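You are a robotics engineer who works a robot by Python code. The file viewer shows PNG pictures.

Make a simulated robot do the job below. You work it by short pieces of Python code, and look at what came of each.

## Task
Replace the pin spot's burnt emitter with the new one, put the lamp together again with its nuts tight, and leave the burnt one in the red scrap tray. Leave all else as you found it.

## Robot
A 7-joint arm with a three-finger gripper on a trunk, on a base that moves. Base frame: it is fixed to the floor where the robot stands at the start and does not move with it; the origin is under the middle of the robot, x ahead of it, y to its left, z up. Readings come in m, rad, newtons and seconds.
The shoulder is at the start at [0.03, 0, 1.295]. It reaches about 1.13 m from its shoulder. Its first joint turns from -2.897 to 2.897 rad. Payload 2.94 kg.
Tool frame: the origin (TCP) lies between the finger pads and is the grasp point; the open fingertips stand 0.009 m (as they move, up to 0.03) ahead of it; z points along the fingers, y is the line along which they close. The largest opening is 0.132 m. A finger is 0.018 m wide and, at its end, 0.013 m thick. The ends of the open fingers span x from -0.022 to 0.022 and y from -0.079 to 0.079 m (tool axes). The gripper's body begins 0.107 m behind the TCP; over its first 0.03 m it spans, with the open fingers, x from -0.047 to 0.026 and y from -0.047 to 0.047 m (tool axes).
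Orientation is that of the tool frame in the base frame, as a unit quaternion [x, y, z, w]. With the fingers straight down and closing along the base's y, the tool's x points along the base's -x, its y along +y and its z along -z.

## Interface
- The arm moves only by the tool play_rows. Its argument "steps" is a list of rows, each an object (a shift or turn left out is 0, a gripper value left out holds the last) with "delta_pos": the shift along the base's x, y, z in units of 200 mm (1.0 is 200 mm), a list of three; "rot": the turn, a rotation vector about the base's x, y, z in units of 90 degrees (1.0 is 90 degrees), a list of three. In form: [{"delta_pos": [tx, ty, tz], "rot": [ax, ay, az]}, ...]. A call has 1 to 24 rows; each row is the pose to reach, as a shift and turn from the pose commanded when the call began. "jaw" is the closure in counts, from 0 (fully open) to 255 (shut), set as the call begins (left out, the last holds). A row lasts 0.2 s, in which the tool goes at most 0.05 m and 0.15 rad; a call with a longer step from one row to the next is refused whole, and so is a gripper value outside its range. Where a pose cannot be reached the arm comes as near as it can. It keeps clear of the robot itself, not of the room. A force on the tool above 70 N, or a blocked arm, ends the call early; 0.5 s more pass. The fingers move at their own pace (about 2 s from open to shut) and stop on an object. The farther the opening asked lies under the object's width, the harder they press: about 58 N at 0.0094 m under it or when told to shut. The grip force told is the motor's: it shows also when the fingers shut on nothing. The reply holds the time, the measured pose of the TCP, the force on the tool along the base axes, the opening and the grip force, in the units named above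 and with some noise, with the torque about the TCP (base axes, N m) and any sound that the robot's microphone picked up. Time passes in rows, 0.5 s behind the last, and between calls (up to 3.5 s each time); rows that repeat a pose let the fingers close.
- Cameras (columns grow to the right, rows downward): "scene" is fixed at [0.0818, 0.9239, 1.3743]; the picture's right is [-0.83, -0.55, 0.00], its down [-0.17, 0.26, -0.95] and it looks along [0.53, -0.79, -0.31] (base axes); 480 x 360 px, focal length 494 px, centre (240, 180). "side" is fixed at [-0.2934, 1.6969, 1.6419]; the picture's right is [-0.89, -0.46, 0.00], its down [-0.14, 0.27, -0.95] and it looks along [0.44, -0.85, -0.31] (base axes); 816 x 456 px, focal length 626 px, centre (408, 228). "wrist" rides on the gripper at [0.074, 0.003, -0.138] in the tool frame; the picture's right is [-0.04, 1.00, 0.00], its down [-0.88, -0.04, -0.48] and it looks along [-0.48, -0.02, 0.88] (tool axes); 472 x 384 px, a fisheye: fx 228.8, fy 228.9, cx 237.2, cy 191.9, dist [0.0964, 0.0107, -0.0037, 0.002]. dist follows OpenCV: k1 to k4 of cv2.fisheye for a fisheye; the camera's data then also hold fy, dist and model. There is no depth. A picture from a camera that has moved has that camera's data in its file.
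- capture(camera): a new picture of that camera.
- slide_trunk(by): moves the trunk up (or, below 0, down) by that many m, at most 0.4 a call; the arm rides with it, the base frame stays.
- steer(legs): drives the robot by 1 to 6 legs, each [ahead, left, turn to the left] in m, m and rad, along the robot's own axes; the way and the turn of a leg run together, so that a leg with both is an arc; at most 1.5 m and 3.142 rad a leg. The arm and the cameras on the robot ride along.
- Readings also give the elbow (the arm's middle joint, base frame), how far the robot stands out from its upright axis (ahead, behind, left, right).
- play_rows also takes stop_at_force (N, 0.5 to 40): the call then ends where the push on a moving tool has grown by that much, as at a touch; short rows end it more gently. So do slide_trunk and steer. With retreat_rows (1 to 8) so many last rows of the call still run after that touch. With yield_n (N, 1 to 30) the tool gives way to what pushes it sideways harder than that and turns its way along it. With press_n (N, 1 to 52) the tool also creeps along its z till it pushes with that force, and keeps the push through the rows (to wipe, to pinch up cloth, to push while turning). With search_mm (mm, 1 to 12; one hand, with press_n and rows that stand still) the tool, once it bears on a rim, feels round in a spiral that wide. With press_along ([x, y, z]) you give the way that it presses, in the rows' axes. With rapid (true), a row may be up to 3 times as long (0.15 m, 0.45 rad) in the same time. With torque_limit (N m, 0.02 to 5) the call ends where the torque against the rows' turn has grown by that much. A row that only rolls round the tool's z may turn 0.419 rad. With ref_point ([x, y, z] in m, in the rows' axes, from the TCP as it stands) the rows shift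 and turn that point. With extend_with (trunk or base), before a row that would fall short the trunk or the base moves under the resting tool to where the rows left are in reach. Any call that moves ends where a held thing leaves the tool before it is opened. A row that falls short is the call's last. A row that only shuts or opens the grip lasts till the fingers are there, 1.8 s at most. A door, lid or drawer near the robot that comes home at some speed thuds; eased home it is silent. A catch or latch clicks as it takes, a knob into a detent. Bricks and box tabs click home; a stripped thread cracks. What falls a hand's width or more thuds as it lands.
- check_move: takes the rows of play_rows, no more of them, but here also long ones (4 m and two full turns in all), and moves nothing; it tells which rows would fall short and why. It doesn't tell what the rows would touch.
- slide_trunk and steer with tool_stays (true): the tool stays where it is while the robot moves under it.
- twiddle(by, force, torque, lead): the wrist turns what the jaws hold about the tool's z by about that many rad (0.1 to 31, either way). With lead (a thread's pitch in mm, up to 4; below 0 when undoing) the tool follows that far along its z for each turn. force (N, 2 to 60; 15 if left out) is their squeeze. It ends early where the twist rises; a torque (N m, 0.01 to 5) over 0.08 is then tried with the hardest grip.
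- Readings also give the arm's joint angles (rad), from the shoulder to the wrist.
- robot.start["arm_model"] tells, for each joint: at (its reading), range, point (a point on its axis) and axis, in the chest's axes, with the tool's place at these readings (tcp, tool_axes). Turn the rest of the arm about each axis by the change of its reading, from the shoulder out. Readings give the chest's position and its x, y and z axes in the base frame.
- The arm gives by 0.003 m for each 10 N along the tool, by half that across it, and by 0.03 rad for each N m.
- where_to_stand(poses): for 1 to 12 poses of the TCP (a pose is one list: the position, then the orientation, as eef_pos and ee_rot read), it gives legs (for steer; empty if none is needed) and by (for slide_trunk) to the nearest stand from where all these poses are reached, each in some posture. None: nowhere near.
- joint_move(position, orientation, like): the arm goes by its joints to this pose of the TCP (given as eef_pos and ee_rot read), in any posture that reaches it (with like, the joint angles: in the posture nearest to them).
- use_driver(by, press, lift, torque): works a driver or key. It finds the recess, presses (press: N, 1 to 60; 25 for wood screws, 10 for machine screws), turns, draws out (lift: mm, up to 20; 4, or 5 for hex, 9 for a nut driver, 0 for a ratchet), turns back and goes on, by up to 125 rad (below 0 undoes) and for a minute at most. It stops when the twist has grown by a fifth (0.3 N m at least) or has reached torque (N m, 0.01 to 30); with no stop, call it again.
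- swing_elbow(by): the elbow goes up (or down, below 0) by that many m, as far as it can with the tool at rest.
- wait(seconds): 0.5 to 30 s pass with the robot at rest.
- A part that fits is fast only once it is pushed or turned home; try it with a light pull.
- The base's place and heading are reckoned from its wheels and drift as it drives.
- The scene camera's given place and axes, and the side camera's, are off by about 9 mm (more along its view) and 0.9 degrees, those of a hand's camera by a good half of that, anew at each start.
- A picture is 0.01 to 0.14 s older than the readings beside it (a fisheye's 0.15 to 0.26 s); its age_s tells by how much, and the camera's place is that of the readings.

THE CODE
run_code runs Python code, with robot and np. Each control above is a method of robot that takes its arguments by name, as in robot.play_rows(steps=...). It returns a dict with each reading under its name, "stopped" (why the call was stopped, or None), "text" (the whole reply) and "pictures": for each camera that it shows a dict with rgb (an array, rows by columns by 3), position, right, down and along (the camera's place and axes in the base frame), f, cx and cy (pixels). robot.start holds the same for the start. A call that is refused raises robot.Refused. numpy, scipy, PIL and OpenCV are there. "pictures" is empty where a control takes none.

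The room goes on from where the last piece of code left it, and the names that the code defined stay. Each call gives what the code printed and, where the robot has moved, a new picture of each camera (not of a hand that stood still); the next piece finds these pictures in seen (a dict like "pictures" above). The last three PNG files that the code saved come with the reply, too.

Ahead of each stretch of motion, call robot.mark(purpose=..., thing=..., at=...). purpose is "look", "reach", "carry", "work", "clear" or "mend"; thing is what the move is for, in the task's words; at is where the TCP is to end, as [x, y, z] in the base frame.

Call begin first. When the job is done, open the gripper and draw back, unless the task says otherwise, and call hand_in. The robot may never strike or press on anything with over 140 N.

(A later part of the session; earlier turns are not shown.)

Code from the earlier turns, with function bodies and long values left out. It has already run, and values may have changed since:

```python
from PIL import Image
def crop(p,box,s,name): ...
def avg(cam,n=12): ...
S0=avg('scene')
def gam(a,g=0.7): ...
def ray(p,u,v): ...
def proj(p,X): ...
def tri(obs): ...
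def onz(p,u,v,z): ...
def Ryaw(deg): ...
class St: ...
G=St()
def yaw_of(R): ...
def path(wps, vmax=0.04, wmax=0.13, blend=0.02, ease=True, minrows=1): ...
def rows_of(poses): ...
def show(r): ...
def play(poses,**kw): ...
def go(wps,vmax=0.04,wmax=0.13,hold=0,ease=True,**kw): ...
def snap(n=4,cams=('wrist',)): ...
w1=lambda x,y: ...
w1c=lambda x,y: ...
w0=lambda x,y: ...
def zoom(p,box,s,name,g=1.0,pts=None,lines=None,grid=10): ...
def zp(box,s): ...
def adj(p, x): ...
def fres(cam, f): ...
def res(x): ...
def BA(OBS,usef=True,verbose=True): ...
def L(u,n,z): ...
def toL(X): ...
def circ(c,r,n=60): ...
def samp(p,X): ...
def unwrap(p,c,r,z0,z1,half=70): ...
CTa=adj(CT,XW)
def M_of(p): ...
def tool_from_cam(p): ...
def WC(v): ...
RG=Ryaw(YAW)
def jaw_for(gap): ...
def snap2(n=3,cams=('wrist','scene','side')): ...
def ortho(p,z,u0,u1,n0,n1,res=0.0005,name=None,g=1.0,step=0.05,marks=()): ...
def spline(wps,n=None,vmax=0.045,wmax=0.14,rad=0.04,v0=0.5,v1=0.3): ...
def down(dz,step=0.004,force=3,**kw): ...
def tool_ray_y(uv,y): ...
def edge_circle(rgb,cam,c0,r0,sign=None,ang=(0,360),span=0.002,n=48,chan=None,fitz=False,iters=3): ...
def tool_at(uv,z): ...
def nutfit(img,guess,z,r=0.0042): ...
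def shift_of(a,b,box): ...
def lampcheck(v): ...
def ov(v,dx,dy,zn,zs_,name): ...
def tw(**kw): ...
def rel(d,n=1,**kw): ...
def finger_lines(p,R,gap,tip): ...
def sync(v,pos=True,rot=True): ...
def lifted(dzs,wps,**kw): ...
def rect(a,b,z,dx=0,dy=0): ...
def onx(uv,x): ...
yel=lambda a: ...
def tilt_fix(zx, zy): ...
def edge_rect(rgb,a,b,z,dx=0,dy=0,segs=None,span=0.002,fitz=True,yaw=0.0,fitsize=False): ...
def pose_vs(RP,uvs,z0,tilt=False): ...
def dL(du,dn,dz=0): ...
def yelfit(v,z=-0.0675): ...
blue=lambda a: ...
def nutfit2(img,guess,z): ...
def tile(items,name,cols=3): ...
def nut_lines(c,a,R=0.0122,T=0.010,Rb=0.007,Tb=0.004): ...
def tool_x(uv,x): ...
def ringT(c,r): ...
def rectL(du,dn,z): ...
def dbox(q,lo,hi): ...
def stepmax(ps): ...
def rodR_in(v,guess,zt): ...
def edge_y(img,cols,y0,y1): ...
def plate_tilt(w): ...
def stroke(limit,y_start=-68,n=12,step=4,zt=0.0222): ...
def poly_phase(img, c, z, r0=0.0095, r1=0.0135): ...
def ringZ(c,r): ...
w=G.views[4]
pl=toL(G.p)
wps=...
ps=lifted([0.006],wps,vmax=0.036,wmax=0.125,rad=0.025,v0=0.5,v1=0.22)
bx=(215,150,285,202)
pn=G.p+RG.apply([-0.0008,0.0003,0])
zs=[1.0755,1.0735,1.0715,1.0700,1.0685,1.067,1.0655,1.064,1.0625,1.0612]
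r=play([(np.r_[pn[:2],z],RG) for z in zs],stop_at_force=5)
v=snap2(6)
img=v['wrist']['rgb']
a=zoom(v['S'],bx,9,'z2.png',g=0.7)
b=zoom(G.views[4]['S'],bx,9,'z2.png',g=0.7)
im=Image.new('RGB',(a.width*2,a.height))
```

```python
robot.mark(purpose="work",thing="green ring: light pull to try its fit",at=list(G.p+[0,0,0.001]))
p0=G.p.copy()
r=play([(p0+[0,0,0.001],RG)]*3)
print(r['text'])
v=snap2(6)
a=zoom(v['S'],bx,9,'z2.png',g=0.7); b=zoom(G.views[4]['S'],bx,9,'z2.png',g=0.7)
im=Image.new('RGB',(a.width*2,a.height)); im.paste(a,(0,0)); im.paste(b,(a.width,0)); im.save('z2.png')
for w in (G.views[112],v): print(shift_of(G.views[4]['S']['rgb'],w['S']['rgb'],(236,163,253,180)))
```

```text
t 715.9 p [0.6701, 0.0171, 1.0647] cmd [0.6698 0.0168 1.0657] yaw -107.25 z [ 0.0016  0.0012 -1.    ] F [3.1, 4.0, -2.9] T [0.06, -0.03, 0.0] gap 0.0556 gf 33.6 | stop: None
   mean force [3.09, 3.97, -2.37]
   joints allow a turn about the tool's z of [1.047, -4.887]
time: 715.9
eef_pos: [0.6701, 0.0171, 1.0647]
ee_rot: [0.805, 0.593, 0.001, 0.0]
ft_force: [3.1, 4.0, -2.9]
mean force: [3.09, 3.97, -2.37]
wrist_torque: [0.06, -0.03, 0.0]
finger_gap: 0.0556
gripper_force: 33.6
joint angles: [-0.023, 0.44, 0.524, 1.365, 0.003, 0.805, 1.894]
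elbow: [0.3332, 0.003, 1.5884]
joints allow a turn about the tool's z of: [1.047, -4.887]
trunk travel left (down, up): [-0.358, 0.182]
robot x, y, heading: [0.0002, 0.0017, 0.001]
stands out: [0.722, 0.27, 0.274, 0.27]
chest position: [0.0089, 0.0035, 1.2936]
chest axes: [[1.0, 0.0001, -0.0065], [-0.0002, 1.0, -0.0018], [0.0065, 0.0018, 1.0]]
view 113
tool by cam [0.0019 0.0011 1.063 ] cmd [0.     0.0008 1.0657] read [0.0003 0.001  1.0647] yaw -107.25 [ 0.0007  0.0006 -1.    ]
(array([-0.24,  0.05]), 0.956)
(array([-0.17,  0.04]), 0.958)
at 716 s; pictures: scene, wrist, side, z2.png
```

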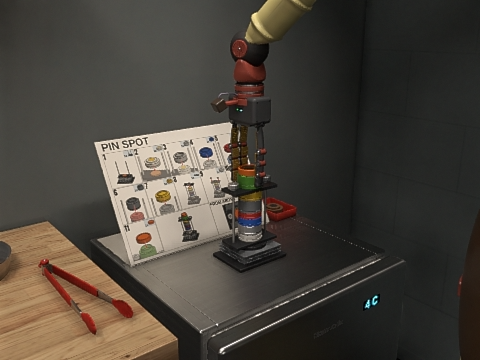

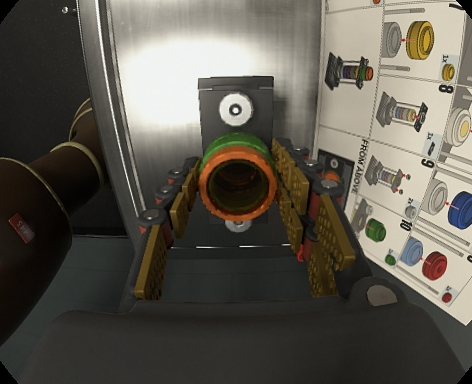

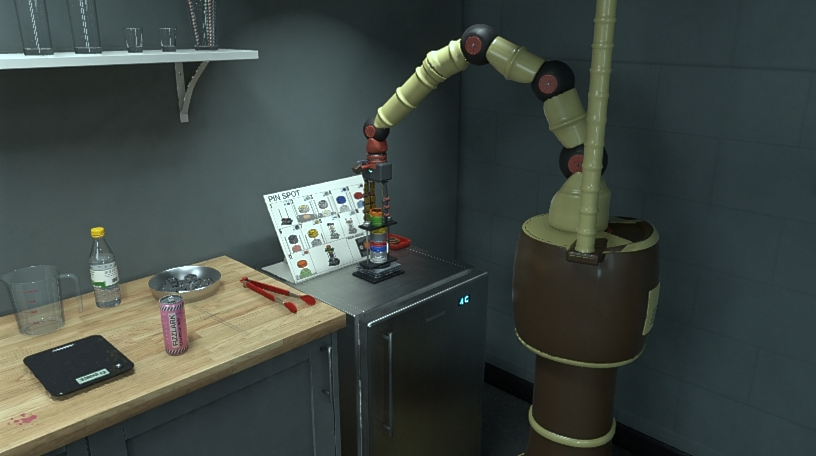

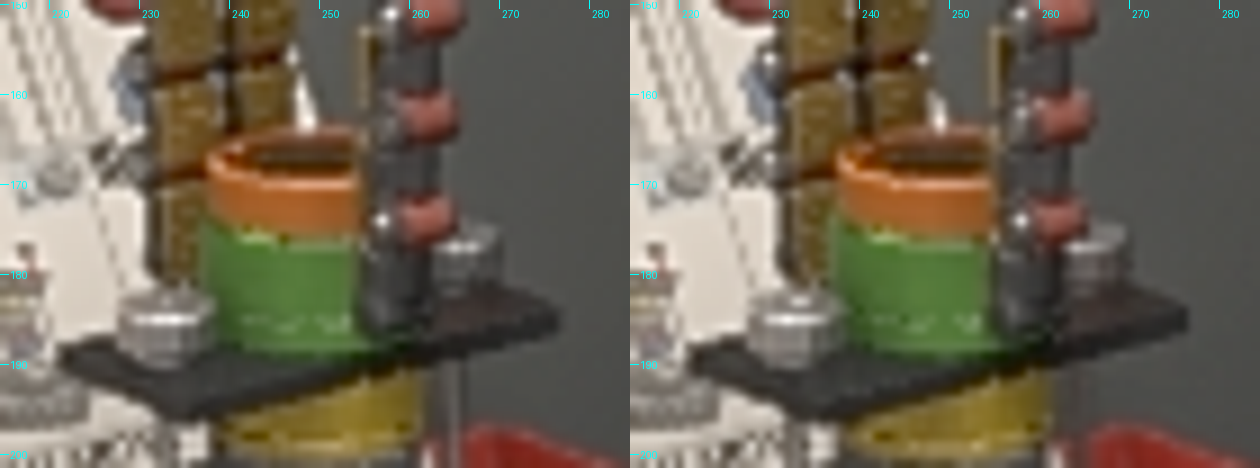

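```python
end=L(-0.03,-0.17,1.19)
robot.mark(purpose="clear",thing="pin spot",at=list(end))
r=play([(G.p+[0.0003,0.0005,-0.0008],RG)],jaw=jaw_for(0.078))
pl=toL(G.p)
ps=spline([(L(pl[0],pl[1],1.15),RG),(end,RG)],vmax=0.04,rad=0.03,v0=0.35,v1=0.3); print(stepmax(ps))
r=play(ps,jaw=0)
print(r['text'])
v=snap2(10)
lampcheck(v)
print('top',shift_of(S0['rgb'],v['S']['rgb'],(234,160,263,190)),'stack',shift_of(S0['rgb'],v['S']['rgb'],(236,192,264,245)))
bx2=(190,150,310,285)
a=zoom(v['S'],bx2,5,'z2.png',g=0.7,grid=0); b=zoom(S0,bx2,5,'z2.png',g=0.7,grid=0)
im=Image.new('RGB',(a.width*2,a.height)); im.paste(a,(0,0)); im.paste(b,(a.width,0)); im.save('z2.png')
Image.fromarray(v['wrist']['rgb']).resize((944,768),Image.BICUBIC).save('w.png')
s0=robot.start['pictures']
im=Image.new('RGB',(816,912)); im.paste(Image.fromarray(v['side']['rgb']),(0,0)); im.paste(Image.fromarray(s0['side']['rgb']),(0,456)); im.save('z1.png')
```

```text
t 717.3 p [0.6697, 0.0158, 1.0642] cmd [0.6701 0.0173 1.0649] yaw -107.25 z [ 0.  0. -1.] F [0.1, 0.3, 0.5] T [-0.03, -0.01, -0.03] gap 0.0763 gf 0.1 | stop: None
   joints allow a turn about the tool's z of [1.047, -4.887]
(np.float64(0.035833712312418595), 0.0)
t 719.6 p [0.498, 0.0368, 1.1902] cmd [0.4979 0.0395 1.19  ] yaw -107.25 z [ 0.0024 -0.0032 -1.    ] F [0.5, -0.3, -0.6] T [0.01, 0.02, -0.01] gap 0.1323 gf 0.1 | stop: None
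   joints allow a turn about the tool's z of [1.047, -4.887]
time: 719.6
eef_pos: [0.498, 0.0368, 1.1902]
ee_rot: [0.805, 0.593, 0.0, 0.002]
ft_force: [0.5, -0.3, -0.6]
wrist_torque: [0.01, 0.02, -0.01]
finger_gap: 0.1323
gripper_force: 0.1
joint angles: [-0.08, -0.073, 0.548, 1.805, -0.003, 0.857, 1.957]
elbow: [0.1554, 0.0076, 1.6964]
joints allow a turn about the tool's z of: [1.047, -4.887]
trunk travel left (down, up): [-0.358, 0.182]
robot x, y, heading: [0.0002, 0.0017, 0.001]
stands out: [0.587, 0.27, 0.273, 0.27]
chest position: [0.0043, 0.0013, 1.2939]
chest axes: [[1.0, 0.0, -0.0034], [0.0, 1.0, -0.0011], [0.0034, 0.0011, 1.0]]
view 114
tool by cam [-0.0282 -0.1697  1.1886] cmd [-0.03 -0.17  1.19] read [-0.0325 -0.1691  1.1902] yaw -107.24 [ 0.0015 -0.0035 -1.    ]
base corner shift px (array([ 0.27, -0.29]), 0.991)
base corner shift px (array([-0.08, -0.24]), 0.988)
base corner shift px (array([-0.28,  0.2 ]), 0.892)
top (array([0.02, 0.05]), 0.99) stack (array([0.19, 0.08]), 0.736)
at 720 s; pictures: scene, wrist, side, z2.png, w.png, z1.png
```

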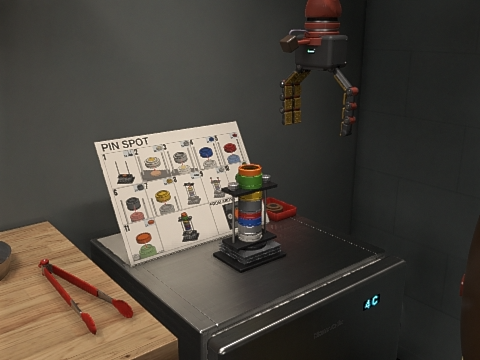

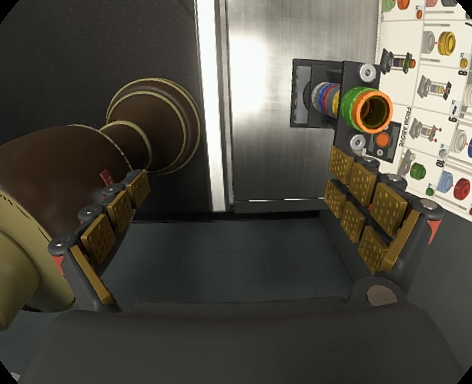

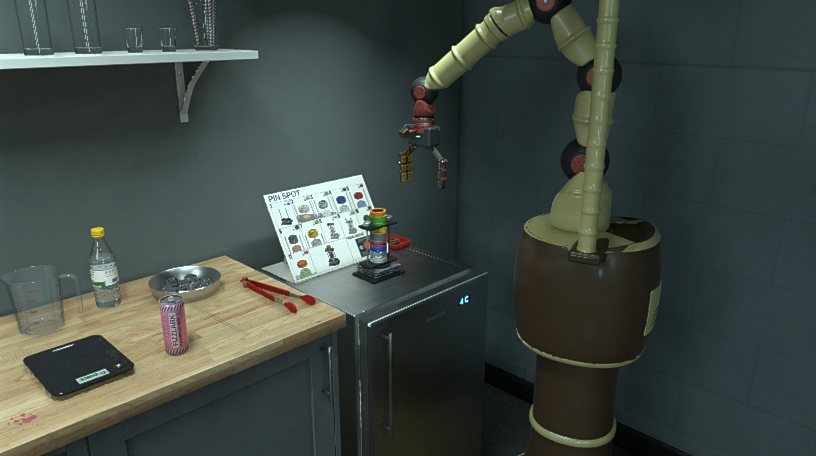

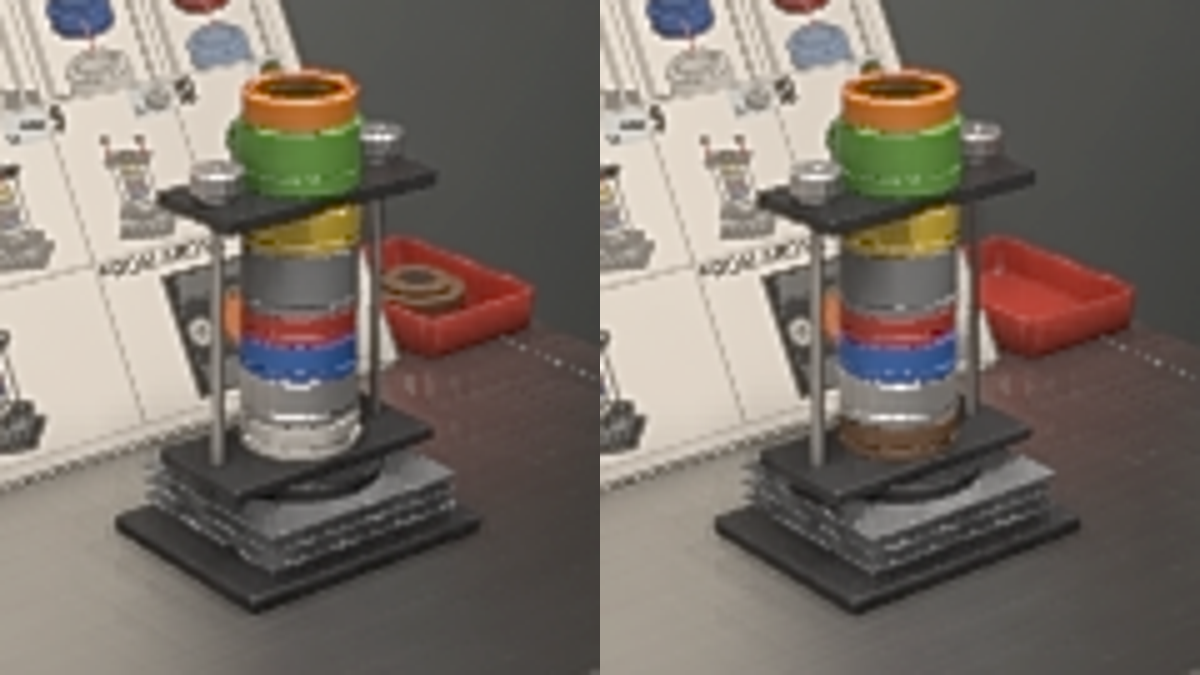

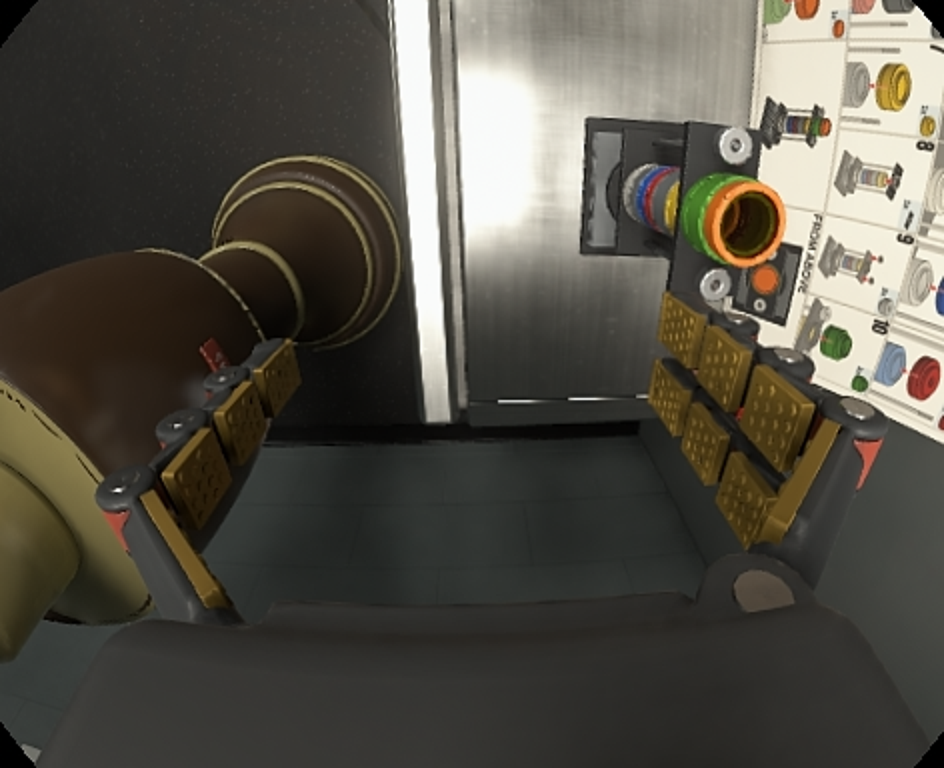

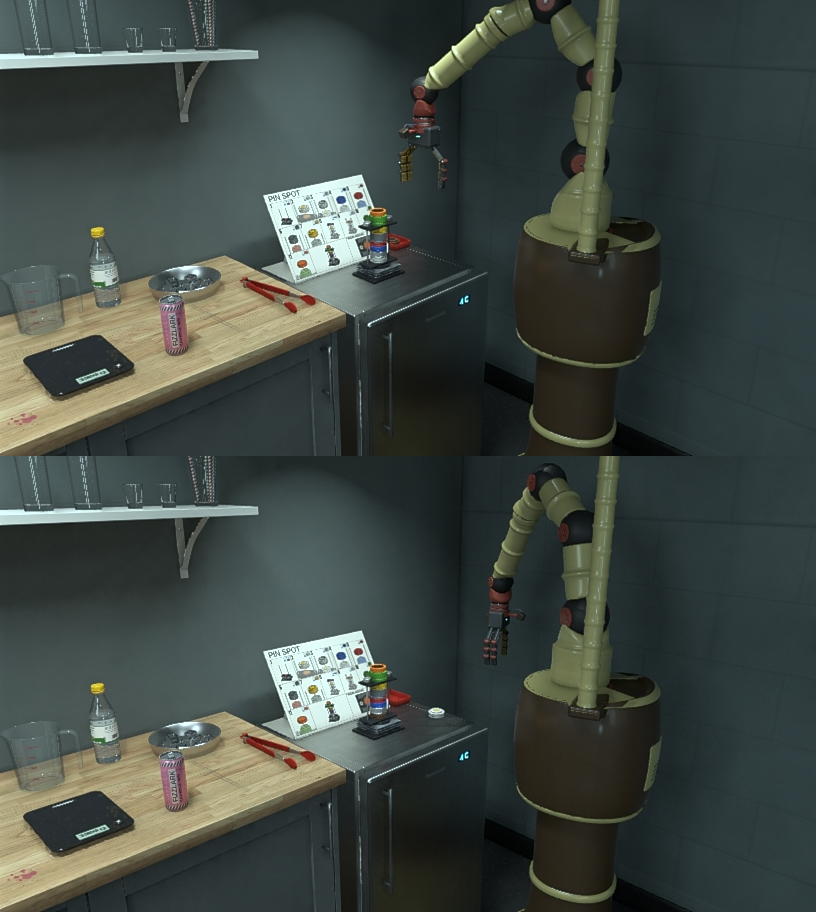

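Request:
hand_in()

```text
Handed in.
```

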